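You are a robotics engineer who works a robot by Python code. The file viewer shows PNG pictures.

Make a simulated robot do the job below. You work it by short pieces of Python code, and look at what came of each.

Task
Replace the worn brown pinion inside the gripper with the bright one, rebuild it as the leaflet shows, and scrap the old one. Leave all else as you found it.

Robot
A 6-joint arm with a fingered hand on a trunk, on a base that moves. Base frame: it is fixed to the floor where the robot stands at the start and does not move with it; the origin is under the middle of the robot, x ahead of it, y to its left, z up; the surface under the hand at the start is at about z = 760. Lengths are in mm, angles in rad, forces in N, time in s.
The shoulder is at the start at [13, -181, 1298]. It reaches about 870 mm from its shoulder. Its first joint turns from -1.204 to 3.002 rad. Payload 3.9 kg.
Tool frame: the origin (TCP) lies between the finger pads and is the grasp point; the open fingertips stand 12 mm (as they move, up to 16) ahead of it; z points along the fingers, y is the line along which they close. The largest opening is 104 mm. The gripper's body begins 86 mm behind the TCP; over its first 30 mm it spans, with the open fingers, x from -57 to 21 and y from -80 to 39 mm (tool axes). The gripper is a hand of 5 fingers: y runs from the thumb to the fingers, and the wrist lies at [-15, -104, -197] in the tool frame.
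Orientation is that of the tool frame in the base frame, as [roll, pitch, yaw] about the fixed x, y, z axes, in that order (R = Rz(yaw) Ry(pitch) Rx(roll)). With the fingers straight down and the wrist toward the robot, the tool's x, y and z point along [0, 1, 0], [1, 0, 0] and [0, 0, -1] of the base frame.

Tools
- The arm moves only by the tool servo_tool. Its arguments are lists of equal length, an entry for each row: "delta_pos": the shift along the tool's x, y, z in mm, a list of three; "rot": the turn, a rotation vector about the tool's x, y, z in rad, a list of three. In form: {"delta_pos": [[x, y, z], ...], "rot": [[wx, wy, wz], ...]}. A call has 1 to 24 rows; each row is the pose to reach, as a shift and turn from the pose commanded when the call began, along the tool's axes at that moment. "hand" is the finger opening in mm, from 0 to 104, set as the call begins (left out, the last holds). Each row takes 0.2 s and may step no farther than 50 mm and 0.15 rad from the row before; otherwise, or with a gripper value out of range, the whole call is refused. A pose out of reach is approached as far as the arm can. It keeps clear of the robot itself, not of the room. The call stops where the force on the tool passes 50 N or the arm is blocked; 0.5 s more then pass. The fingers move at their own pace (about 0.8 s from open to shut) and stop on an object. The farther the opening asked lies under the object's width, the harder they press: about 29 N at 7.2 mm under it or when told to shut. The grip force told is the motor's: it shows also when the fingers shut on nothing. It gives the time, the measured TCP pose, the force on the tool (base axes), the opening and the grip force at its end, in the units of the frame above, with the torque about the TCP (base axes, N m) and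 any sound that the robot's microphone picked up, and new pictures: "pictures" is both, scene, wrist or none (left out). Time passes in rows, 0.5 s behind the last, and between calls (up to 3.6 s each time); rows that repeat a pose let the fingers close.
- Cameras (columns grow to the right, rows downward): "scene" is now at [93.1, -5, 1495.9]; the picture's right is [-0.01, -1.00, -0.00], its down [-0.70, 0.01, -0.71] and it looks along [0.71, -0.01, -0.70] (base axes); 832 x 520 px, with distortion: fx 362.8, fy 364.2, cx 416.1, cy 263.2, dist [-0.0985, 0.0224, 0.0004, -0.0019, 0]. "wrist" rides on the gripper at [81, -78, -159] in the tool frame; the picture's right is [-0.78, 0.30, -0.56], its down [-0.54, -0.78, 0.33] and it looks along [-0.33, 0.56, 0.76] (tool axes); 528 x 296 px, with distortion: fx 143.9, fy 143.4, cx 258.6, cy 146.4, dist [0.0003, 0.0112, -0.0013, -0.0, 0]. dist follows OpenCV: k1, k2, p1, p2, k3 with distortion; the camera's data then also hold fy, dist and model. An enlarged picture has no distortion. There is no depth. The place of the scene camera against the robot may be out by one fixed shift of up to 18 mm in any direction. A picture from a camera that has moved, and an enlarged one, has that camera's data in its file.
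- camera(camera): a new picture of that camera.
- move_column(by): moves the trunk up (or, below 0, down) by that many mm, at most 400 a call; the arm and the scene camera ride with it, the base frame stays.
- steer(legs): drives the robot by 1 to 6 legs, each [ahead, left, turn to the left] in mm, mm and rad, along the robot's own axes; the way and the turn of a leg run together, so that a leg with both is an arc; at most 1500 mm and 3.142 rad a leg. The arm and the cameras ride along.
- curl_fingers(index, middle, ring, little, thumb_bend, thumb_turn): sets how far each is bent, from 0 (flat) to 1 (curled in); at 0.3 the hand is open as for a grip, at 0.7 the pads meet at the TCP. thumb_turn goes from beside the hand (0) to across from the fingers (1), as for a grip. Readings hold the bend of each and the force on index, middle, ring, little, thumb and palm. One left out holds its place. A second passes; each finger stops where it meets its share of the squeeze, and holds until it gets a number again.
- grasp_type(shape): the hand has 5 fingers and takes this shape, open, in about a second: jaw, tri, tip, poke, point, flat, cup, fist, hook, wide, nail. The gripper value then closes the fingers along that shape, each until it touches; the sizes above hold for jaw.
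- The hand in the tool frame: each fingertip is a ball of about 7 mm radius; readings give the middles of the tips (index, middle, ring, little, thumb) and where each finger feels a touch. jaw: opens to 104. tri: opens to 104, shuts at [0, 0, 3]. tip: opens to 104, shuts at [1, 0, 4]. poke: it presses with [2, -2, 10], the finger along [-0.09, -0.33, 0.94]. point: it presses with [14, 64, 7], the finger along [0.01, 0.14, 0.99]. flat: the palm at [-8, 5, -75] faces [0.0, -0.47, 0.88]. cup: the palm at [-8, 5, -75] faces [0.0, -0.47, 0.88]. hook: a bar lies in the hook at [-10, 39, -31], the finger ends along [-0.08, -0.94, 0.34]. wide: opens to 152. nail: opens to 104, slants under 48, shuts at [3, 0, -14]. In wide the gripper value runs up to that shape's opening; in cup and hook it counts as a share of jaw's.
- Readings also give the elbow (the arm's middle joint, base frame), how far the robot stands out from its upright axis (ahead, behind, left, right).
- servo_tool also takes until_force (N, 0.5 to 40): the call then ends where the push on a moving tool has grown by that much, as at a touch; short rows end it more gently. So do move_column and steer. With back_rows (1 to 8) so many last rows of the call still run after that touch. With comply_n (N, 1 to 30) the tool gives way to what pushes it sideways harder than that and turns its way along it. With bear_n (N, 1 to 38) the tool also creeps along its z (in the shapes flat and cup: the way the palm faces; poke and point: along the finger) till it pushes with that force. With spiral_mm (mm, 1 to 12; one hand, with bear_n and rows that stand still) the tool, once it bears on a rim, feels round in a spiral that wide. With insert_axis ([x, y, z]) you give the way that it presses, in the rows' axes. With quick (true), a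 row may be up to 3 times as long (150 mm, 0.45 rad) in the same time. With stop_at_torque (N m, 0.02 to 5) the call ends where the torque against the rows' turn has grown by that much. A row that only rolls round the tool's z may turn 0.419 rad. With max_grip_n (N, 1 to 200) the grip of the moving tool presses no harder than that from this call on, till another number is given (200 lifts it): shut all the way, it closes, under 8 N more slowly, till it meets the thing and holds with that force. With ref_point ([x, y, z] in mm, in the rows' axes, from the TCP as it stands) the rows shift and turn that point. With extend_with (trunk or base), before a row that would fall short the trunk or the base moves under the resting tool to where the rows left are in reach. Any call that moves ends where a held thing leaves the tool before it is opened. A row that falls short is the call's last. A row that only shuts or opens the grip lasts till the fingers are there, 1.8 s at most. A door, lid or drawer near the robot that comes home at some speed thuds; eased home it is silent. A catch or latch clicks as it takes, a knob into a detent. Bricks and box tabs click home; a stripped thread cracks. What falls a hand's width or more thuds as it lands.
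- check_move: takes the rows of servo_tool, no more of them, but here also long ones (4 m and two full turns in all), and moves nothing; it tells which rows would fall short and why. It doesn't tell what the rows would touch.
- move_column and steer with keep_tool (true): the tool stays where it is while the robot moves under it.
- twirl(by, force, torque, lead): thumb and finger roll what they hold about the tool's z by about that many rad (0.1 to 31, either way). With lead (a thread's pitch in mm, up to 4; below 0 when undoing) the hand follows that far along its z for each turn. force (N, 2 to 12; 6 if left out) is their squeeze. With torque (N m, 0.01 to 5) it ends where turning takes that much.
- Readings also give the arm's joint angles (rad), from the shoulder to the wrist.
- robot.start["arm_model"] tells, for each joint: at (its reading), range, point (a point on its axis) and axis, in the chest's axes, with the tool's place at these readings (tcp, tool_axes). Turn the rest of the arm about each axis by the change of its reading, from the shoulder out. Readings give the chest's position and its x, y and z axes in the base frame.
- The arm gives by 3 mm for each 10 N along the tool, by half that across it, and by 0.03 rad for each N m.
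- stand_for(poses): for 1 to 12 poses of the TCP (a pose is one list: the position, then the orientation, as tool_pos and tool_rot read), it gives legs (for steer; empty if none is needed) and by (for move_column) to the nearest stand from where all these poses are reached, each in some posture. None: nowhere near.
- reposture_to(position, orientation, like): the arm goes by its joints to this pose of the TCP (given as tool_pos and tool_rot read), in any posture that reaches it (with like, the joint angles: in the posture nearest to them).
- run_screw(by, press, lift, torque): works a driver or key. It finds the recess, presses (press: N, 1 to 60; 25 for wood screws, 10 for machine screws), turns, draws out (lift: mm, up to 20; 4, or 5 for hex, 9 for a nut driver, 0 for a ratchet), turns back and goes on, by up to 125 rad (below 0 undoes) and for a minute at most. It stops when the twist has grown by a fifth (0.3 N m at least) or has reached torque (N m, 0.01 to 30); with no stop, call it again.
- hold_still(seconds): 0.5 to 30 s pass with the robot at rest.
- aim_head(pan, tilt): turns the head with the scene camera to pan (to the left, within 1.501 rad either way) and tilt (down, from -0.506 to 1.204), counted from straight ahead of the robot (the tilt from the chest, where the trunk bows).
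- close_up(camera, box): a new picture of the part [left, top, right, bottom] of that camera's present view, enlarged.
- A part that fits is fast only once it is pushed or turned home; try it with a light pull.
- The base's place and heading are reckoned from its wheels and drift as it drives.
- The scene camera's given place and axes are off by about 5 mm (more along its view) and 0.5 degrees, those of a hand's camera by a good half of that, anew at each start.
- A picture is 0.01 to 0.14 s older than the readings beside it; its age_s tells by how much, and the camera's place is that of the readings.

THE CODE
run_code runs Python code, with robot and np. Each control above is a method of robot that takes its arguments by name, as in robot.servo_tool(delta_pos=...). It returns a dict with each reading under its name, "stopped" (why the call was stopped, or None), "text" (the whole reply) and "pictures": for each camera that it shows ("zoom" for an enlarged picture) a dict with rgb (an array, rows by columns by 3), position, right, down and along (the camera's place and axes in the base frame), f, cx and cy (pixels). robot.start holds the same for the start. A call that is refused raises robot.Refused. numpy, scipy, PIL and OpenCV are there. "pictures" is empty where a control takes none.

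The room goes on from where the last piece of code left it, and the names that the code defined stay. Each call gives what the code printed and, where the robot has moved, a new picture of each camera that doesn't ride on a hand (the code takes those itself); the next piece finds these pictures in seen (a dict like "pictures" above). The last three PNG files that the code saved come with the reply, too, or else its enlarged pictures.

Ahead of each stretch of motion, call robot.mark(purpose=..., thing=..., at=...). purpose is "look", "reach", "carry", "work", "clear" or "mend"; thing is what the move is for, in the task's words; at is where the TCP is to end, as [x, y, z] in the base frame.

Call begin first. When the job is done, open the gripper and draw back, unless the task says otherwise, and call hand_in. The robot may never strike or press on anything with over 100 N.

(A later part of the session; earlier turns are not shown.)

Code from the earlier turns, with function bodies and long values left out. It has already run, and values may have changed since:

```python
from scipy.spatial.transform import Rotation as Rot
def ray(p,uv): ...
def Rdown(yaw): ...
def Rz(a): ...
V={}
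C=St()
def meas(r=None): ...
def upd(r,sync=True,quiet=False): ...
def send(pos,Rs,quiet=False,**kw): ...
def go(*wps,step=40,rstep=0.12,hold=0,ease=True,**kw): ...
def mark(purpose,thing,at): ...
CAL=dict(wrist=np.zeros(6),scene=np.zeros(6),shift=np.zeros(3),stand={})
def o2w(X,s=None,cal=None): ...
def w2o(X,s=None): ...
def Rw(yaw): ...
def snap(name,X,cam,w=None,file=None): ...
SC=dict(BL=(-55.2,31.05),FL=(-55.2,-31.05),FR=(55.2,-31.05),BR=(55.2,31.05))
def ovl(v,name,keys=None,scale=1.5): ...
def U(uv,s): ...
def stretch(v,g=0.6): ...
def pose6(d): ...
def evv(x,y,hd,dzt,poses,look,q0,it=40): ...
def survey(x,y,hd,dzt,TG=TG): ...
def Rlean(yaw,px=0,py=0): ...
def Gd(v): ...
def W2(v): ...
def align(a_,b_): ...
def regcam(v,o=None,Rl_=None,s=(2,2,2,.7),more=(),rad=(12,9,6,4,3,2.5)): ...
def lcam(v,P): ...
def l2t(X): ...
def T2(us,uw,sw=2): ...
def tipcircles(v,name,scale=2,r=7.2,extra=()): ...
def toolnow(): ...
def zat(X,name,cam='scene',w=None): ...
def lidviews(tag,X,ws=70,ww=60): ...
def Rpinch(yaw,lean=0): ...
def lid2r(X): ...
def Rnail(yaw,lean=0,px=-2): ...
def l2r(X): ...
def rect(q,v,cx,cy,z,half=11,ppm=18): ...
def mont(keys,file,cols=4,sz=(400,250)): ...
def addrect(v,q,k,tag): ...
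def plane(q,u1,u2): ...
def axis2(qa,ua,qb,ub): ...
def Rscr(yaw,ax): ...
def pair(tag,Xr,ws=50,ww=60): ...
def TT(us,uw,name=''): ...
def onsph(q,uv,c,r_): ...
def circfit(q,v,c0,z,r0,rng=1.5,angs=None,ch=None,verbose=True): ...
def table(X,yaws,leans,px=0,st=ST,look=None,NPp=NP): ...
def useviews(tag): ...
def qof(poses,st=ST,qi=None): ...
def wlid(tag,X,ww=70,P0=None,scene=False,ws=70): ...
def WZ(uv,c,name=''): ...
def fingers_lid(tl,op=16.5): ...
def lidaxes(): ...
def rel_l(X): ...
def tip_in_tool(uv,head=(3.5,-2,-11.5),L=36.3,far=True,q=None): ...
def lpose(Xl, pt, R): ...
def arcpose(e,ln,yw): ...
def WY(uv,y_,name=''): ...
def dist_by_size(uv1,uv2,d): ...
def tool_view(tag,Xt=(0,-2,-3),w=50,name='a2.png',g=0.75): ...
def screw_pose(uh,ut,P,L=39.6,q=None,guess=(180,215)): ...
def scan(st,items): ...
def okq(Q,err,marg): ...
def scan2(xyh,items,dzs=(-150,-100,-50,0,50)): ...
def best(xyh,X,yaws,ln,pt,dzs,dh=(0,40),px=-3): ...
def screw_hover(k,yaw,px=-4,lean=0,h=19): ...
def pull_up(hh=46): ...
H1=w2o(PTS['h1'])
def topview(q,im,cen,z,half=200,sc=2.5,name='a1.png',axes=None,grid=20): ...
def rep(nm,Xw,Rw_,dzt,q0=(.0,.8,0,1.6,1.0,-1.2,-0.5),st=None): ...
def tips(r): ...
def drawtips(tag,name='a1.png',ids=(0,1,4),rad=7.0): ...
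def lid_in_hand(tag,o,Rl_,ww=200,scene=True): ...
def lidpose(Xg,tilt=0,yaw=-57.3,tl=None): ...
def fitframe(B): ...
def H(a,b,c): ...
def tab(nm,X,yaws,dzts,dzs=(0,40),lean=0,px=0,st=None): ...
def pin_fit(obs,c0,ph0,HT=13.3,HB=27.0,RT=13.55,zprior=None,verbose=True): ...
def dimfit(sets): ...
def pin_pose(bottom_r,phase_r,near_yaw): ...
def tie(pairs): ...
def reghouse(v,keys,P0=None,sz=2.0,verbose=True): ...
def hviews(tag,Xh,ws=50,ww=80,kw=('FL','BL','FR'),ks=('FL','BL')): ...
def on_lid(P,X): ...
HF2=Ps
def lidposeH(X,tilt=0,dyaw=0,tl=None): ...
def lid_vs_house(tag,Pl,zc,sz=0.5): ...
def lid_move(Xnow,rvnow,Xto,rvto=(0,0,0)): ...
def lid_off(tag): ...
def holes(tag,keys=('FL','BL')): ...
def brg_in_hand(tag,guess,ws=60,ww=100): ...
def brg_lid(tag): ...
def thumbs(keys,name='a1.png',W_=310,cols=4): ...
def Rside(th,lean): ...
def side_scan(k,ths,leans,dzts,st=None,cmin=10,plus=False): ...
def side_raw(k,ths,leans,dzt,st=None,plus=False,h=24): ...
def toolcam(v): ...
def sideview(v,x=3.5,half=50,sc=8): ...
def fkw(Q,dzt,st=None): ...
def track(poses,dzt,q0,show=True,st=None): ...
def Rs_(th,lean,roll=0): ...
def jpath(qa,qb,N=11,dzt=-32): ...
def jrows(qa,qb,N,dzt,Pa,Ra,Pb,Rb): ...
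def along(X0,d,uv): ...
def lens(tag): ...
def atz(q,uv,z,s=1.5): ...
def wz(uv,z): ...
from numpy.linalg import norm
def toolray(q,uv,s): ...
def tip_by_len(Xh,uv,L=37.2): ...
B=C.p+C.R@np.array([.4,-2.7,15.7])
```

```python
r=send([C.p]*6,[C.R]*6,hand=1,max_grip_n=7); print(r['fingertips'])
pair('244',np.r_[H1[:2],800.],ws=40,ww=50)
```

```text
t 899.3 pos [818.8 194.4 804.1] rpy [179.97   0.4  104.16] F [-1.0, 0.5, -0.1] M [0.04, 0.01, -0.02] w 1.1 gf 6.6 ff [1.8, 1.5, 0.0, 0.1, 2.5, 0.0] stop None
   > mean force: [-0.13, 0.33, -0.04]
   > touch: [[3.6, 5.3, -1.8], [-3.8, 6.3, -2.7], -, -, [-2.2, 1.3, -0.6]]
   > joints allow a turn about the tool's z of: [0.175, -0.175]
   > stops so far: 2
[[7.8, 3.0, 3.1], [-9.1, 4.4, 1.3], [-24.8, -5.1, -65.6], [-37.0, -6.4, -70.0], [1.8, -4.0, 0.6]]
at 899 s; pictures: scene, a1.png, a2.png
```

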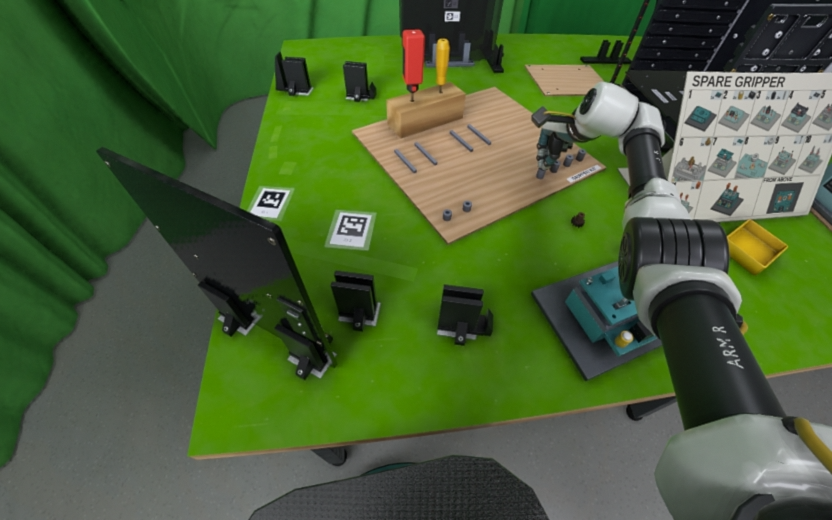

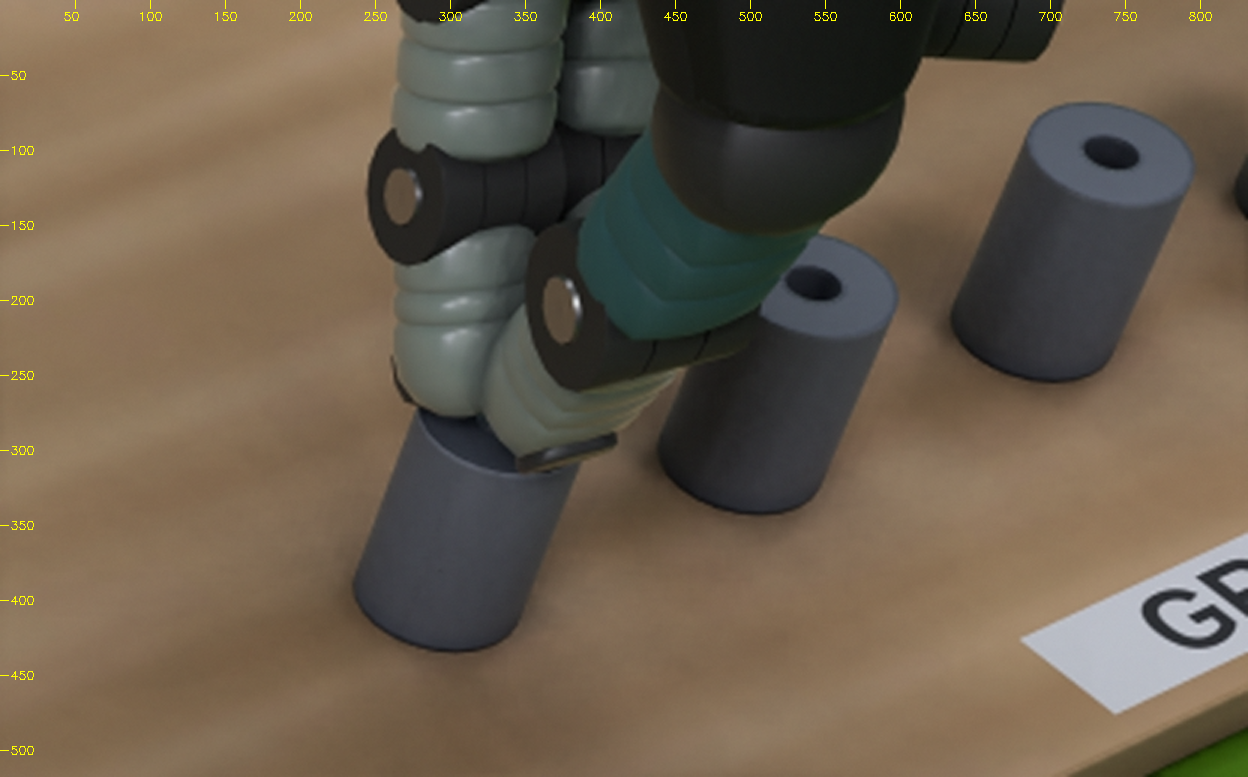

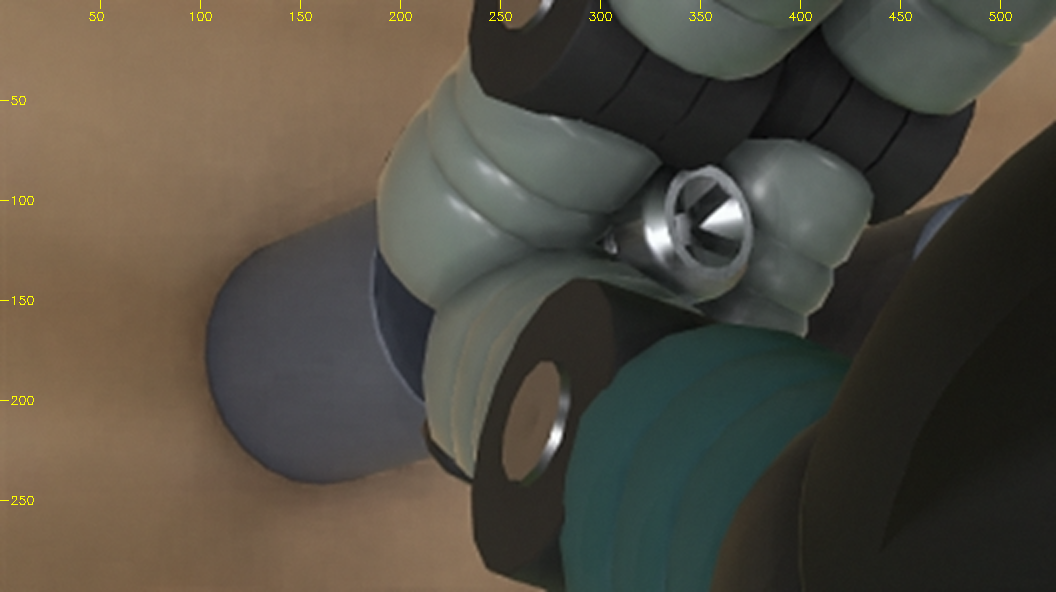

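```python
mark('carry','fourth screw to the front left hole',C.p+[0,0,34])
r=send([C.p+C.R@np.array([0,y,-z]) for y,z in ((-.5,2),(-1.2,7),(-1.8,14),(-2,23),(-2,34))],[C.R]*5); print(r['fingertips'])
p,R=meas(); pair('245',p+R@[0,5,10],ws=40,ww=55)
```

```text
t 900.8 pos [816.9 192.7 839.4] rpy [179.97   0.4  104.11] F [0.1, 0.6, -0.3] M [0.0, -0.01, 0.02] w 0.1 gf 3.3 ff [0.0, 0.6, 0.0, 0.1, 1.0, 0.0] stop None
   > touch: [-, [-3.0, 7.2, -3.3], -, -, [2.4, 1.4, -1.4]]
   > joints allow a turn about the tool's z of: [0.175, -0.175]
   > stops so far: 2
[[8.0, 2.1, 3.1], [-8.8, 4.3, 3.1], [-24.4, -4.7, -64.7], [-37.3, -5.9, -69.1], [0.8, -2.8, 1.9]]
at 901 s; pictures: scene, a1.png, a2.png
```

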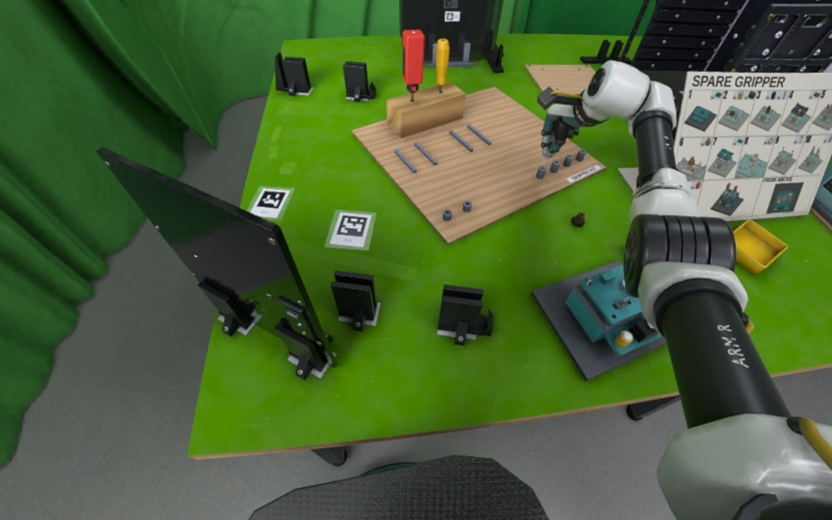

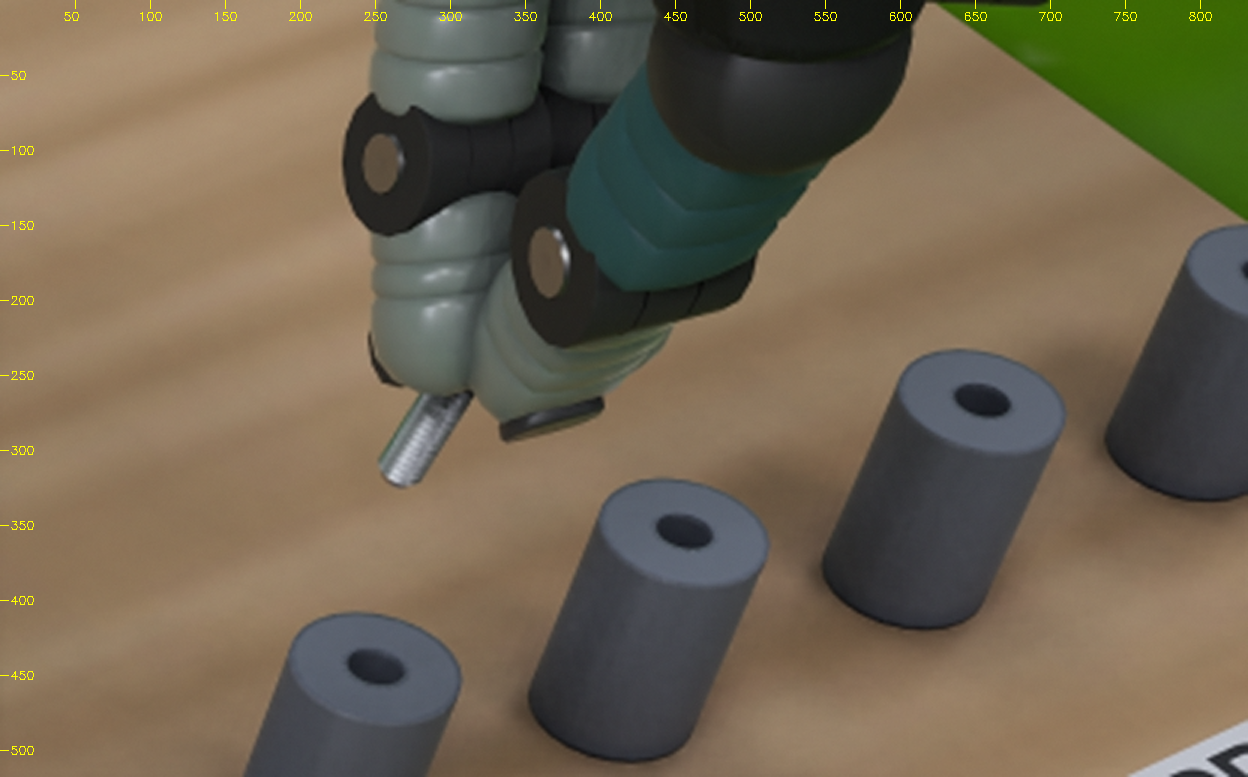

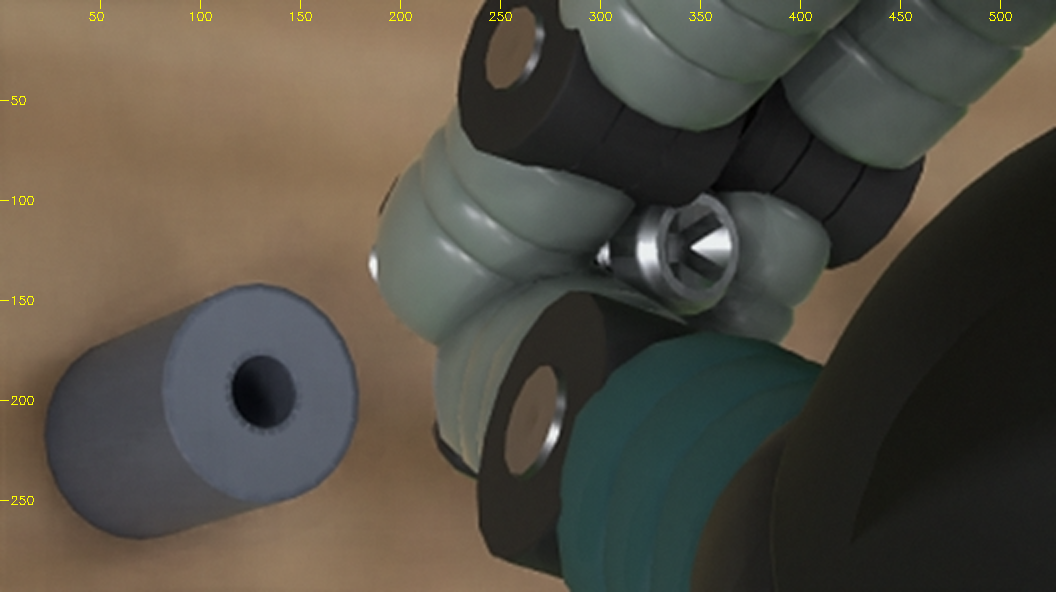

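```python
Xt=TT((401,473),(391,264),'tip')
ot,vt=toolray(C.qw,(700,249),2); hd_=ot+vt*(-8.5-ot[2])/vt[2]
ot,vt=toolray(C.qw,(391,264),2); TP=ot+vt*(27.8-ot[2])/vt[2]; print(hd_,TP)
ax=TP-hd_; ax/=norm(ax)
Rb=Rscr(185,ax); Pb=w2o(H(*SC['FL'],11))-Rb@TP; R13=Rz(CAL['stand'][13][2])
rep('FL',o2w(Pb),R13@Rb,10,q0=[-.2,1,0,1.5,-1.4,1.2,1.5]); rep('FL',o2w(Pb)-[0,0,25],R13@Rb,10,q0=[-.2,1,0,1.5,-1.4,1.2,1.5])
p0=np.array([755,215,1035.]); p1=o2w(Pb)+[0,0,25]
track([(p0*(1-t)+p1*t,Rdown(114+(180-114)*t)) for t in np.linspace(0,1,7)],10,[1.02,.58,0,.66,-2.54,1.16,2.64]);
```

```text
tip [826.1 198.9 811.4] tool [ 3.4  9.  25.6] err 0.0
[-3.39  5.83 -8.5 ] [ 2.43 10.04 27.8 ]
FL       10 err 0.0 marg 0.60 sv 19 vis 7 [-0.55  1.34  0.    1.7  -1.26  0.75  1.59] {}
FL       10 err 0.0 marg 0.72 sv 43 vis 6 [-0.43  1.17  0.    1.64 -1.43  0.89  1.6 ] {}
[ 755.  215. 1035.] [ 1.03  0.58  0.66 -2.54  1.17  2.64] err 0.0 s53 low 1043 {}
[ 697.  202. 1015.] [ 0.77  0.68  0.96 -2.3   1.27  2.55] err 0.0 s74 low 1023 {}
[639. 188. 996.] [ 0.55  0.79  1.15 -2.06  1.3   2.44] err 0.0 s78 low 1004 {}
[581. 175. 976.] [ 0.33  0.89  1.29 -1.82  1.27  2.3 ] err 0.0 s72 low 984 {}
[524. 161. 956.] [ 0.1   1.01  1.41 -1.6   1.2   2.13] err 0.0 s60 low 964 {}
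[466. 148. 937.] [-0.17  1.15  1.52 -1.36  1.08  1.91] err 0.0 s43 low 945 {}
[408. 134. 917.] [-0.55  1.39  1.64 -1.01  0.86  1.57] err 0.0 s9 low 925 {}
at 901 s; pictures: none, as the robot has not moved
```

```python
for yw in (180,190):
    Rb=Rscr(yw,ax); Pb=w2o(H(*SC['FL'],11))-Rb@TP
    for dz in (25,0,-25): rep('FL %d %d'%(yw,dz),o2w(Pb)+[0,0,dz],R13@Rb,48,q0=[-.2,1,0,1.5,-1.4,1.2,1.5])
Rb=Rscr(186,ax); Pb=w2o(H(*SC['FL'],11))-Rb@TP
rep('up',(755,215,1070),Rdown(113),48,q0=[1.02,.58,0,.66,-2.54,1.16,2.64]);
```

```text
FL 180 25 48 err 0.0 marg 0.62 sv 28 vis 9 [-0.53  1.28  0.    1.7  -1.35  0.74  1.7 ] {}
FL 180 0 48 err 0.0 marg 0.71 sv 48 vis 8 [-0.44  1.13  0.    1.63 -1.48  0.84  1.68] {}
FL 180 -25 48 err 0.0 marg 0.77 sv 61 vis 7 [-0.38  1.02  0.    1.57 -1.56  0.9   1.63] {}
FL 190 25 48 err 0.0 marg 0.73 sv 39 vis 5 [-0.42  1.19  0.    1.64 -1.39  0.94  1.52] {}
FL 190 0 48 err 0.0 marg 0.79 sv 54 vis 4 [-0.36  1.08  0.    1.58 -1.49  1.    1.49] {}
FL 190 -25 48 err 0.0 marg 0.84 sv 65 vis 3 [-0.31  0.98  0.    1.52 -1.56  1.04  1.45] {}
up       48 err 0.0 marg 0.31 sv 54 vis 49 [ 1.02  0.58  0.    0.67 -2.55  1.17  2.66] {}
at 901 s; pictures: none, as the robot has not moved
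```

```python
Rb=Rscr(182,ax); Pb=w2o(H(*SC['FL'],11))-Rb@TP
mark('carry','fourth screw to the front left hole',Pb)
r=go((w2o(np.array([760,215,858.])),Rw(112)),step=22,rstep=.06)
r=robot.move_column(by=220); upd(r); print(r['joint angles'],r['trunk travel left (down, up)'])
if not r['stopped']:
    r=go((C.p*.45+Pb*.55+[0,0,10],Rw(148)),(Pb+[45,8,32],Rscr(176,ax)),(Pb,Rb),step=36,rstep=.1); print(r['joint angles'],r['fingertips'])
    lidviews('246',H(*SC['FL'],20),ws=45,ww=70)
```

```text
t 902.2 pos [774.7 189.4 858.4] rpy [179.68   0.11 110.12] F [0.0, 0.9, -0.2] M [-0.02, -0.04, 0.0] w 0.1 gf 3.3 ff [0.1, 0.4, 0.0, 0.0, 0.0, 0.0] stop None
   > joints allow a turn about the tool's z of: [0.175, -0.524]
   > stops so far: 2
t 903.0 pos [775.2 189.2 858.1] rpy [179.68   0.11 110.12] F [-0.7, -0.3, -0.1] M [-0.01, -0.02, 0.03] w 0.1 gf 4.8 ff [0.1, 0.9, 0.0, 0.1, 0.0, 0.0] stop the held thing left the tool; the commanded pose is now the measured one
   > touch: [-, [-2.7, 6.1, -1.7], -, -, -]
   > stops so far: 2
   > stopped: the held thing left the tool; the commanded pose is now the measured one
[1.026, 0.648, 0.0, 0.937, -2.501, 1.286, 2.782] [-226.0, 231.0]
at 903 s; pictures: scene
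```

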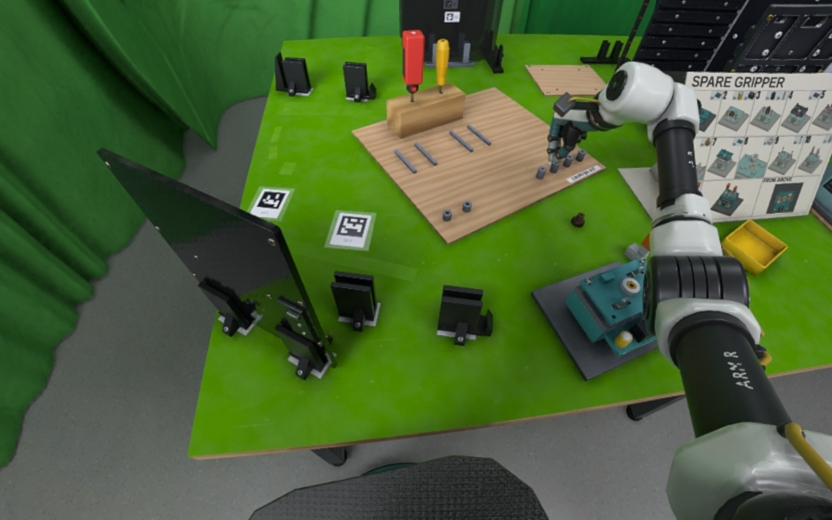

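```python
p,R=meas(); pair('246',p+R@[0,5,10],ws=40,ww=55); print(C.r['fingertips'])
```

```text
[[7.7, 2.2, 2.8], [-8.6, 3.3, 3.3], [-25.3, -6.3, -61.7], [-35.7, -7.5, -67.7], [0.2, -3.9, 2.2]]
at 903 s; pictures: a1.png, a2.png
```

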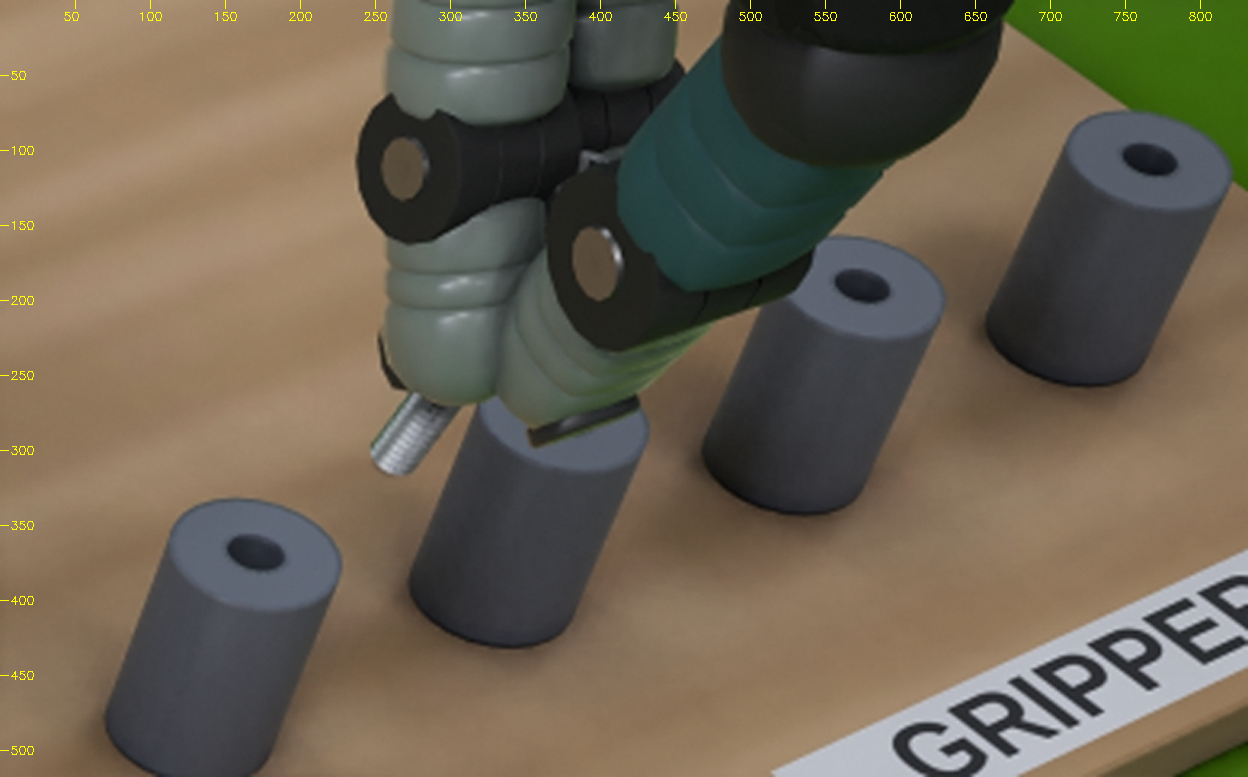

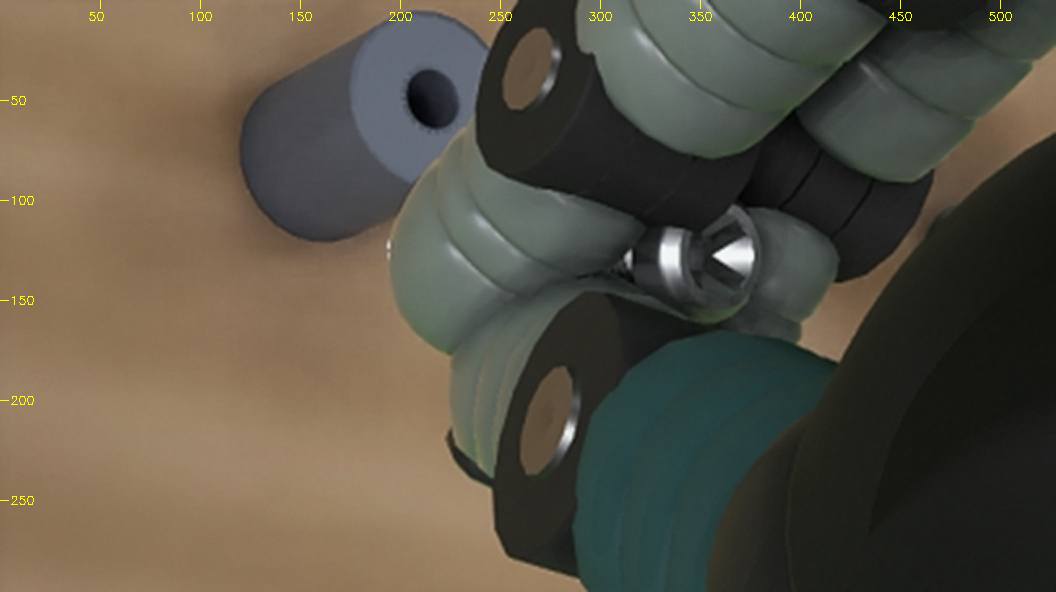

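```python
ot,vt=toolray(C.qw,(722,256),2); hd_=ot+vt*(-10.5-ot[2])/vt[2]
ot,vt=toolray(C.qw,(408,250),2); TP=ot+vt*(25.5-ot[2])/vt[2]; print(hd_,TP); ax=TP-hd_; ax/=norm(ax)
ax=ax*.8+np.array([0,0,.2]); ax/=norm(ax)
Rb=Rscr(182,ax); Pb=w2o(H(*SC['FL'],12))-Rb@TP
mark('carry','fourth screw to the front left hole',Pb)
r=robot.move_column(by=220); upd(r); print(r['joint angles'],r['trunk travel left (down, up)'])
if not r['stopped']:
    r=go((C.p*.45+Pb*.55+[0,0,10],Rw(148)),(Pb+[45,8,32],Rscr(176,ax)),(Pb,Rb),step=36,rstep=.1); print(r['joint angles'],r['fingertips'])
    if not r['stopped']: lidviews('247',H(*SC['FL'],20),ws=45,ww=70)
```

```text
[ -3.03   4.59 -10.5 ] [ 3.6  10.11 25.5 ]
t 906.3 pos [ 775.6  189.6 1075. ] rpy [179.56  -0.06 110.01] F [0.3, 0.1, 0.4] M [0.0, 0.02, -0.01] w 0.1 gf 2.8 ff [0.3, 0.1, 0.0, 0.1, 0.0, 0.1] stop None
   > stops so far: 2
[1.051, 0.571, 0.0, 0.648, -2.585, 1.166, 2.677] [-446.0, 11.0]
t 910.7 pos [422.1 120.8 895.1] rpy [-173.03    8.14 -179.28] F [-0.7, 0.4, -0.5] M [0.02, 0.01, 0.0] w 0.1 gf 3.6 ff [0.0, 0.0, 0.0, 0.0, 0.0, 0.1] stop None
   > joints allow a turn about the tool's z of: [0.524, -1.222]
   > stops so far: 2
[-0.382, 1.11, 0.0, 1.623, -1.52, 0.935, 1.682] [[7.8, 2.3, 3.3], [-8.6, 2.0, 3.8], [-24.1, -6.1, -60.0], [-36.0, -8.0, -65.8], [0.2, -2.9, 2.0]]
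n [179] med 0.26 x=465.20(0.15) y=110.81(0.13) z=852.33(0.05) yaw=-57.56(0.20)
n [373] med 0.13 x=465.32(0.35) y=113.71(0.13) z=851.84(0.45) yaw=-57.56(0.16)
at 911 s; pictures: scene, a1.png, a2.png
```

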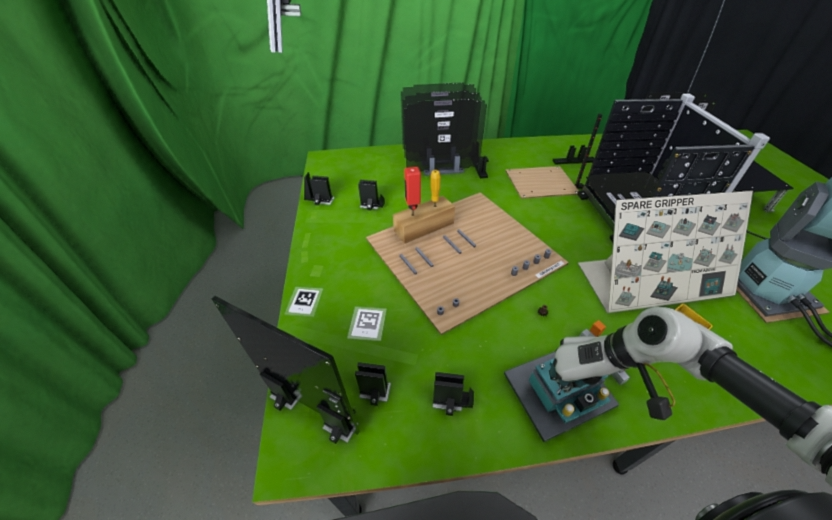

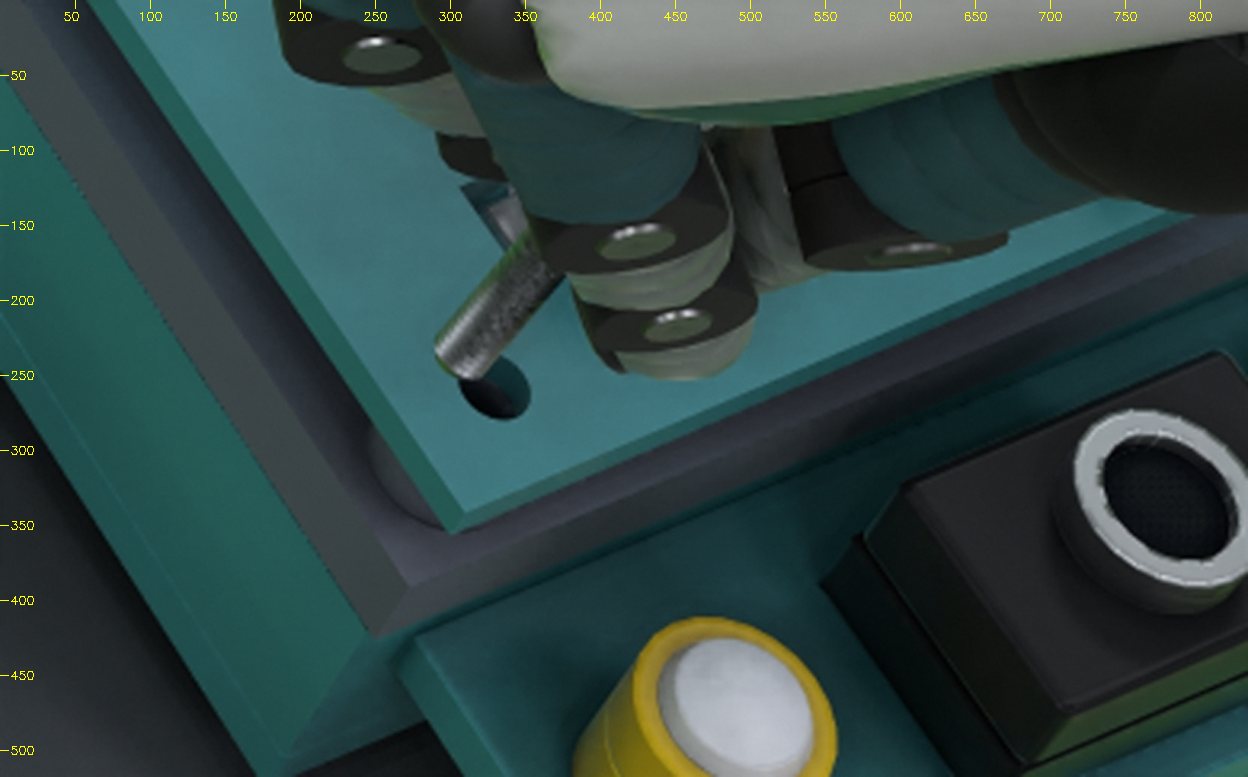

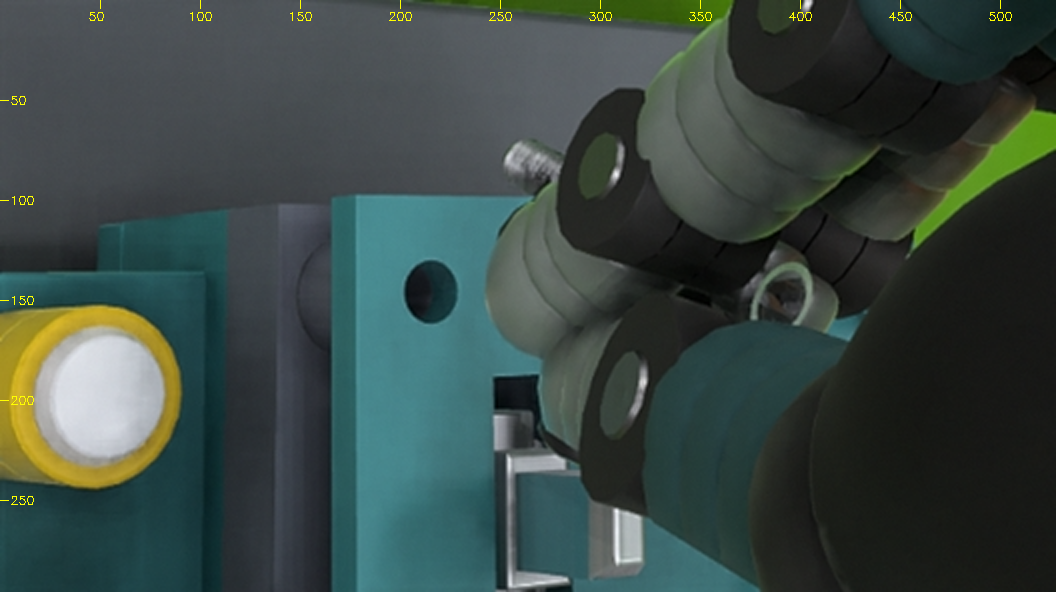

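```python
Xt=T2((459,358),(524,165))
d=axis2(C.qs,[U((459,358),1.5),U((553,250),1.5)],C.qw,[U((524,165),2),U((781,300),2)]); print(d,C.tl[1].T@d)
o,v=ray(C.qw,U((781,300),2)); s=np.linalg.lstsq(np.c_[-d,-v],o-Xt,rcond=None)[0]; Xh=Xt-s[0]*d; print('len',s[0],'head top',Xh,l2t(Xh))
print(C.r['text'])
a=snap('wz247',meas()[0]+meas()[1]@[0,4,-5],'wrist',w=35); a2=dict(a); a2['rgb']=stretch(a,.55); ovl(a2,'a2.png',keys=['x'],scale=2)
a=dict(V['s247']); a['rgb']=stretch(V['s247'],.6); ovl(a,'a1.png',keys=['x'])
```

```text
lid [-66.9 -33.2  19.9] tool [10.  18.  18.1] err 0.5
[-0.38 -0.07 -0.92] [0.38 0.4  0.84]
len 37.91233101139216 head top [-52.7  -30.43  54.97] [ -4.36   2.97 -13.61]
time_s: 910.7
tool_pos: [422.1, 120.8, 895.1]
tool_rot: [-3.02, 0.142, -3.129]
force: [-0.7, 0.4, -0.5]
moment: [0.02, 0.01, 0.0]
grip_width: 0.1
grasp_force: 3.6
shape: tri
bend: [0.7, 0.71, 0.98, 0.99, 0.7, 1.0]
finger forces: [0.0, 0.0, 0.0, 0.0, 0.0, 0.1]
fingertips: [[7.8, 2.3, 3.3], [-8.6, 2.0, 3.8], [-24.1, -6.1, -60.0], [-36.0, -8.0, -65.8], [0.2, -2.9, 2.0]]
joint angles: [-0.382, 1.11, 0.0, 1.623, -1.52, 0.935, 1.682]
elbow: [151.2, -97.4, 1196.0]
joints allow a turn about the tool's z of: [0.524, -1.222]
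trunk travel left (down, up): [-446.0, 11.0]
robot x, y, heading: [-3.4, 353.5, 0.376]
stands out: [371.0, 298.0, 284.0, 565.0]
chest position: [-31.1, 338.0, 1342.9]
chest axes: [[0.9311, 0.3647, -0.0004], [-0.3647, 0.9311, 0.0039], [0.0018, -0.0035, 1.0]]
head pan, tilt: [-0.201, 0.798]
stops so far: 2
at 911 s; pictures: a2.png, a1.png
```

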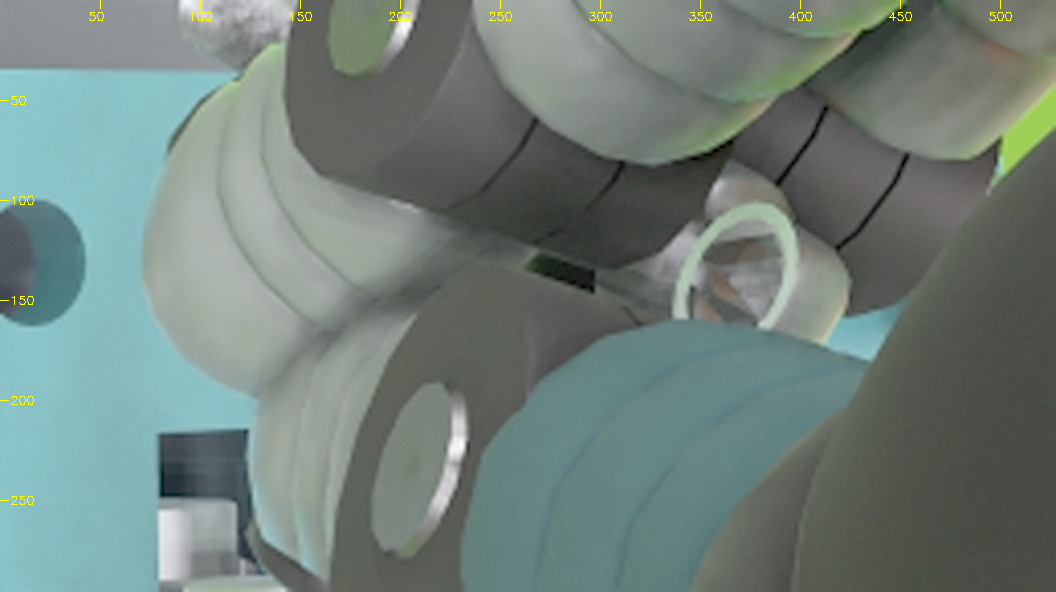

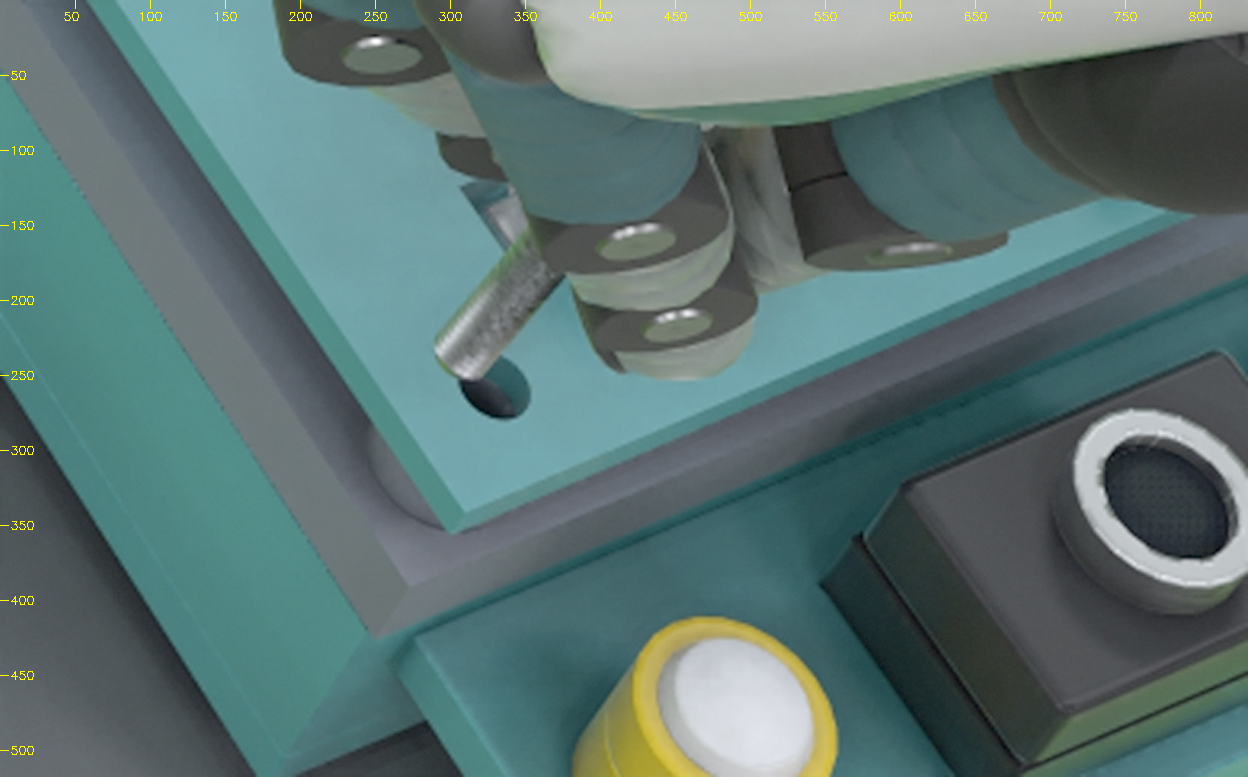

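```python
TP=l2t(Xt); axs=C.tl[1].T@d; qf=np.array(C.r['joint angles'])
HB={'idx':((7.8,2.3,3.3),7.5),'mid':((-8.6,2,3.8),7.5),'thb':((.2,-2.9,2),8),'idxDIP':((8.5,15,-12),10),'midDIP':((-8.6,15,-12),10),'thbIP':((0,-24,-14),12),'idxo':((8.5,15,4),7.5),'mido':((-8.6,15,4),7.5),'thbo':((0,-16,3),8)}
def boxd(P,lo_,hi_): return norm(np.maximum(0,np.maximum(np.array(lo_)-P,P-np.array(hi_))))
for yw in (165,175,185,195):
    for f in (1,.85):
        a_=axs*f+np.array([0,0,1-f]); a_/=norm(a_); R=R13@Rscr(yw,a_)
        X=H(*SC['FL'],-8)-R@TP; rep('y%d f%.2f'%(yw,f),X,R,45,q0=qf); rep('   hover',X+[0,0,25],R,45,q0=qf)
        L={k:(X+R@np.array(p)-HF2[0])@HF2[1] for k,(p,r_) in HB.items()}
        print('     post',{k:round(boxd(L[k],(-39,-21,0),(-31,-15.8,19))-HB[k][1],1) for k in ('mid','thb','midDIP','mido')},'lid',{k:round(boxd(L[k],(-65.4,-40.3,-5),(65,40,0))-HB[k][1],1) for k in ('idx','idxDIP','idxo','mido')})
```

```text
y165 f1.00 45 err 0.0 marg 0.46 sv 66 vis -11 [-0.37  1.    0.    1.91 -2.4   0.98  2.47] {}
   hover 45 err 0.0 marg 0.45 sv 56 vis -9 [-0.38  1.1   0.    1.97 -2.36  0.99  2.56] {}
     post {'mid': np.float64(1.7), 'thb': np.float64(11.4), 'midDIP': np.float64(10.8), 'mido': np.float64(3.5)} lid {'idx': np.float64(3.9), 'idxDIP': np.float64(9.4), 'idxo': np.float64(-1.9), 'mido': np.float64(4.5)}
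y165 f0.85 45 err 0.0 marg 0.58 sv 63 vis -4 [-0.39  1.05  0.    1.85 -2.25  0.9   2.42] {}
   hover 45 err 0.0 marg 0.49 sv 52 vis -3 [-0.42  1.16  0.    1.91 -2.21  0.88  2.51] {}
     post {'mid': np.float64(1.2), 'thb': np.float64(10.8), 'midDIP': np.float64(8.2), 'mido': np.float64(1.8)} lid {'idx': np.float64(3.6), 'idxDIP': np.float64(10.1), 'idxo': np.float64(-1.6), 'mido': np.float64(4.1)}
y175 f1.00 45 err 0.0 marg 0.58 sv 64 vis -14 [-0.4   1.04  0.    1.88 -2.28  0.9   2.25] {}
   hover 45 err 0.0 marg 0.58 sv 53 vis -13 [-0.42  1.15  0.    1.94 -2.24  0.89  2.35] {}
     post {'mid': np.float64(0.0), 'thb': np.float64(9.4), 'midDIP': np.float64(12.6), 'mido': np.float64(5.5)} lid {'idx': np.float64(3.9), 'idxDIP': np.float64(9.3), 'idxo': np.float64(-1.9), 'mido': np.float64(4.5)}
y175 f0.85 45 err 0.0 marg 0.70 sv 61 vis -5 [-0.41  1.06  0.    1.81 -2.12  0.85  2.16] {}
   hover 45 err 0.0 marg 0.64 sv 50 vis -5 [-0.44  1.19  0.    1.87 -2.07  0.82  2.25] {}
     post {'mid': np.float64(-1.2), 'thb': np.float64(8.5), 'midDIP': np.float64(10.0), 'mido': np.float64(3.9)} lid {'idx': np.float64(3.6), 'idxDIP': np.float64(10.1), 'idxo': np.float64(-1.6), 'mido': np.float64(4.1)}
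y185 f1.00 45 err 0.0 marg 0.67 sv 61 vis -15 [-0.43  1.06  0.    1.84 -2.15  0.84  2.  ] {}
   hover 45 err 0.0 marg 0.62 sv 50 vis -15 [-0.46  1.19  0.    1.9  -2.11  0.81  2.1 ] {}
     post {'mid': np.float64(-0.9), 'thb': np.float64(7.3), 'midDIP': np.float64(14.4), 'mido': np.float64(7.6)} lid {'idx': np.float64(3.9), 'idxDIP': np.float64(9.2), 'idxo': np.float64(-1.9), 'mido': np.float64(4.5)}
y185 f0.85 45 err 0.0 marg 0.74 sv 59 vis -7 [-0.41  1.07  0.    1.77 -1.99  0.84  1.89] {}
   hover 45 err 0.0 marg 0.69 sv 48 vis -6 [-0.45  1.19  0.    1.83 -1.94  0.8   1.97] {}
     post {'mid': np.float64(-2.8), 'thb': np.float64(6.1), 'midDIP': np.float64(11.8), 'mido': np.float64(6.0)} lid {'idx': np.float64(3.6), 'idxDIP': np.float64(10.0), 'idxo': np.float64(-1.6), 'mido': np.float64(4.1)}
y195 f1.00 45 err 0.0 marg 0.71 sv 58 vis -16 [-0.44  1.08  0.    1.8  -2.01  0.82  1.72] {}
   hover 45 err 0.0 marg 0.66 sv 47 vis -15 [-0.48  1.2   0.    1.85 -1.96  0.77  1.82] {}
     post {'mid': np.float64(-0.8), 'thb': np.float64(5.2), 'midDIP': np.float64(16.0), 'mido': np.float64(9.8)} lid {'idx': np.float64(3.9), 'idxDIP': np.float64(9.1), 'idxo': np.float64(-1.9), 'mido': np.float64(4.5)}
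y195 f0.85 45 err 0.0 marg 0.75 sv 59 vis -12 [-0.4   1.06  0.    1.73 -1.88  0.87  1.62] {}
   hover 45 err 0.0 marg 0.70 sv 47 vis -11 [-0.45  1.18  0.    1.79 -1.81  0.82  1.69] {}
     post {'mid': np.float64(-2.9), 'thb': np.float64(3.8), 'midDIP': np.float64(13.5), 'mido': np.float64(8.3)} lid {'idx': np.float64(3.6), 'idxDIP': np.float64(10.0), 'idxo': np.float64(-1.6), 'mido': np.float64(4.1)}
at 911 s; pictures: none, as the robot has not moved
```

```python
C.ref=(C.p.copy(),C.R.copy())
Rb=Rscr(158,axs); Pb,_=lpose([-55.1,-31,9],TP,Rb); rep('hover',o2w(Pb),R13@Rb,45,q0=qf)
Rm=Rot.from_rotvec(Rot.from_matrix(Rb@C.R.T).as_rotvec()*.6).as_matrix()@C.R; Pm,_=lpose([-60,-32,18],TP,Rm)
mark('mend','fourth screw to the front left hole',Pb)
r=go((Pm,Rm),(Pb,Rb),step=8,rstep=.07); print(r['joint angles'],r['fingertips'])
lidviews('248',H(*SC['FL'],20),ws=45,ww=70)
```

```text
hover    45 err 0.0 marg 0.35 sv 62 vis -7 [-0.35  1.02  0.    1.96 -2.45  1.06  2.65] {}
t 913.4 pos [422.2 117.5 888.6] rpy [-154.7    22.4   161.29] F [0.0, -0.6, 0.2] M [0.01, 0.03, 0.0] w 0.1 gf 3.3 ff [0.0, 0.0, 0.0, 0.0, 0.1, 0.0] stop None
   > joints allow a turn about the tool's z of: [0.175, -1.222]
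   > stops so far: 2
[-0.335, 1.023, 0.0, 1.965, -2.45, 1.087, 2.644] [[7.8, 2.3, 3.3], [-8.6, 2.0, 3.8], [-24.6, -6.4, -61.2], [-35.8, -6.7, -67.2], [0.1, -1.7, 2.6]]
n [27] med 0.38 x=466.24(1.07) y=110.71(0.84) z=852.33(0.05) yaw=-58.55(0.63)
n [273] med 0.16 x=466.03(0.61) y=111.29(0.25) z=852.05(0.78) yaw=-57.64(0.19)
at 913 s; pictures: scene, a1.png, a2.png
```

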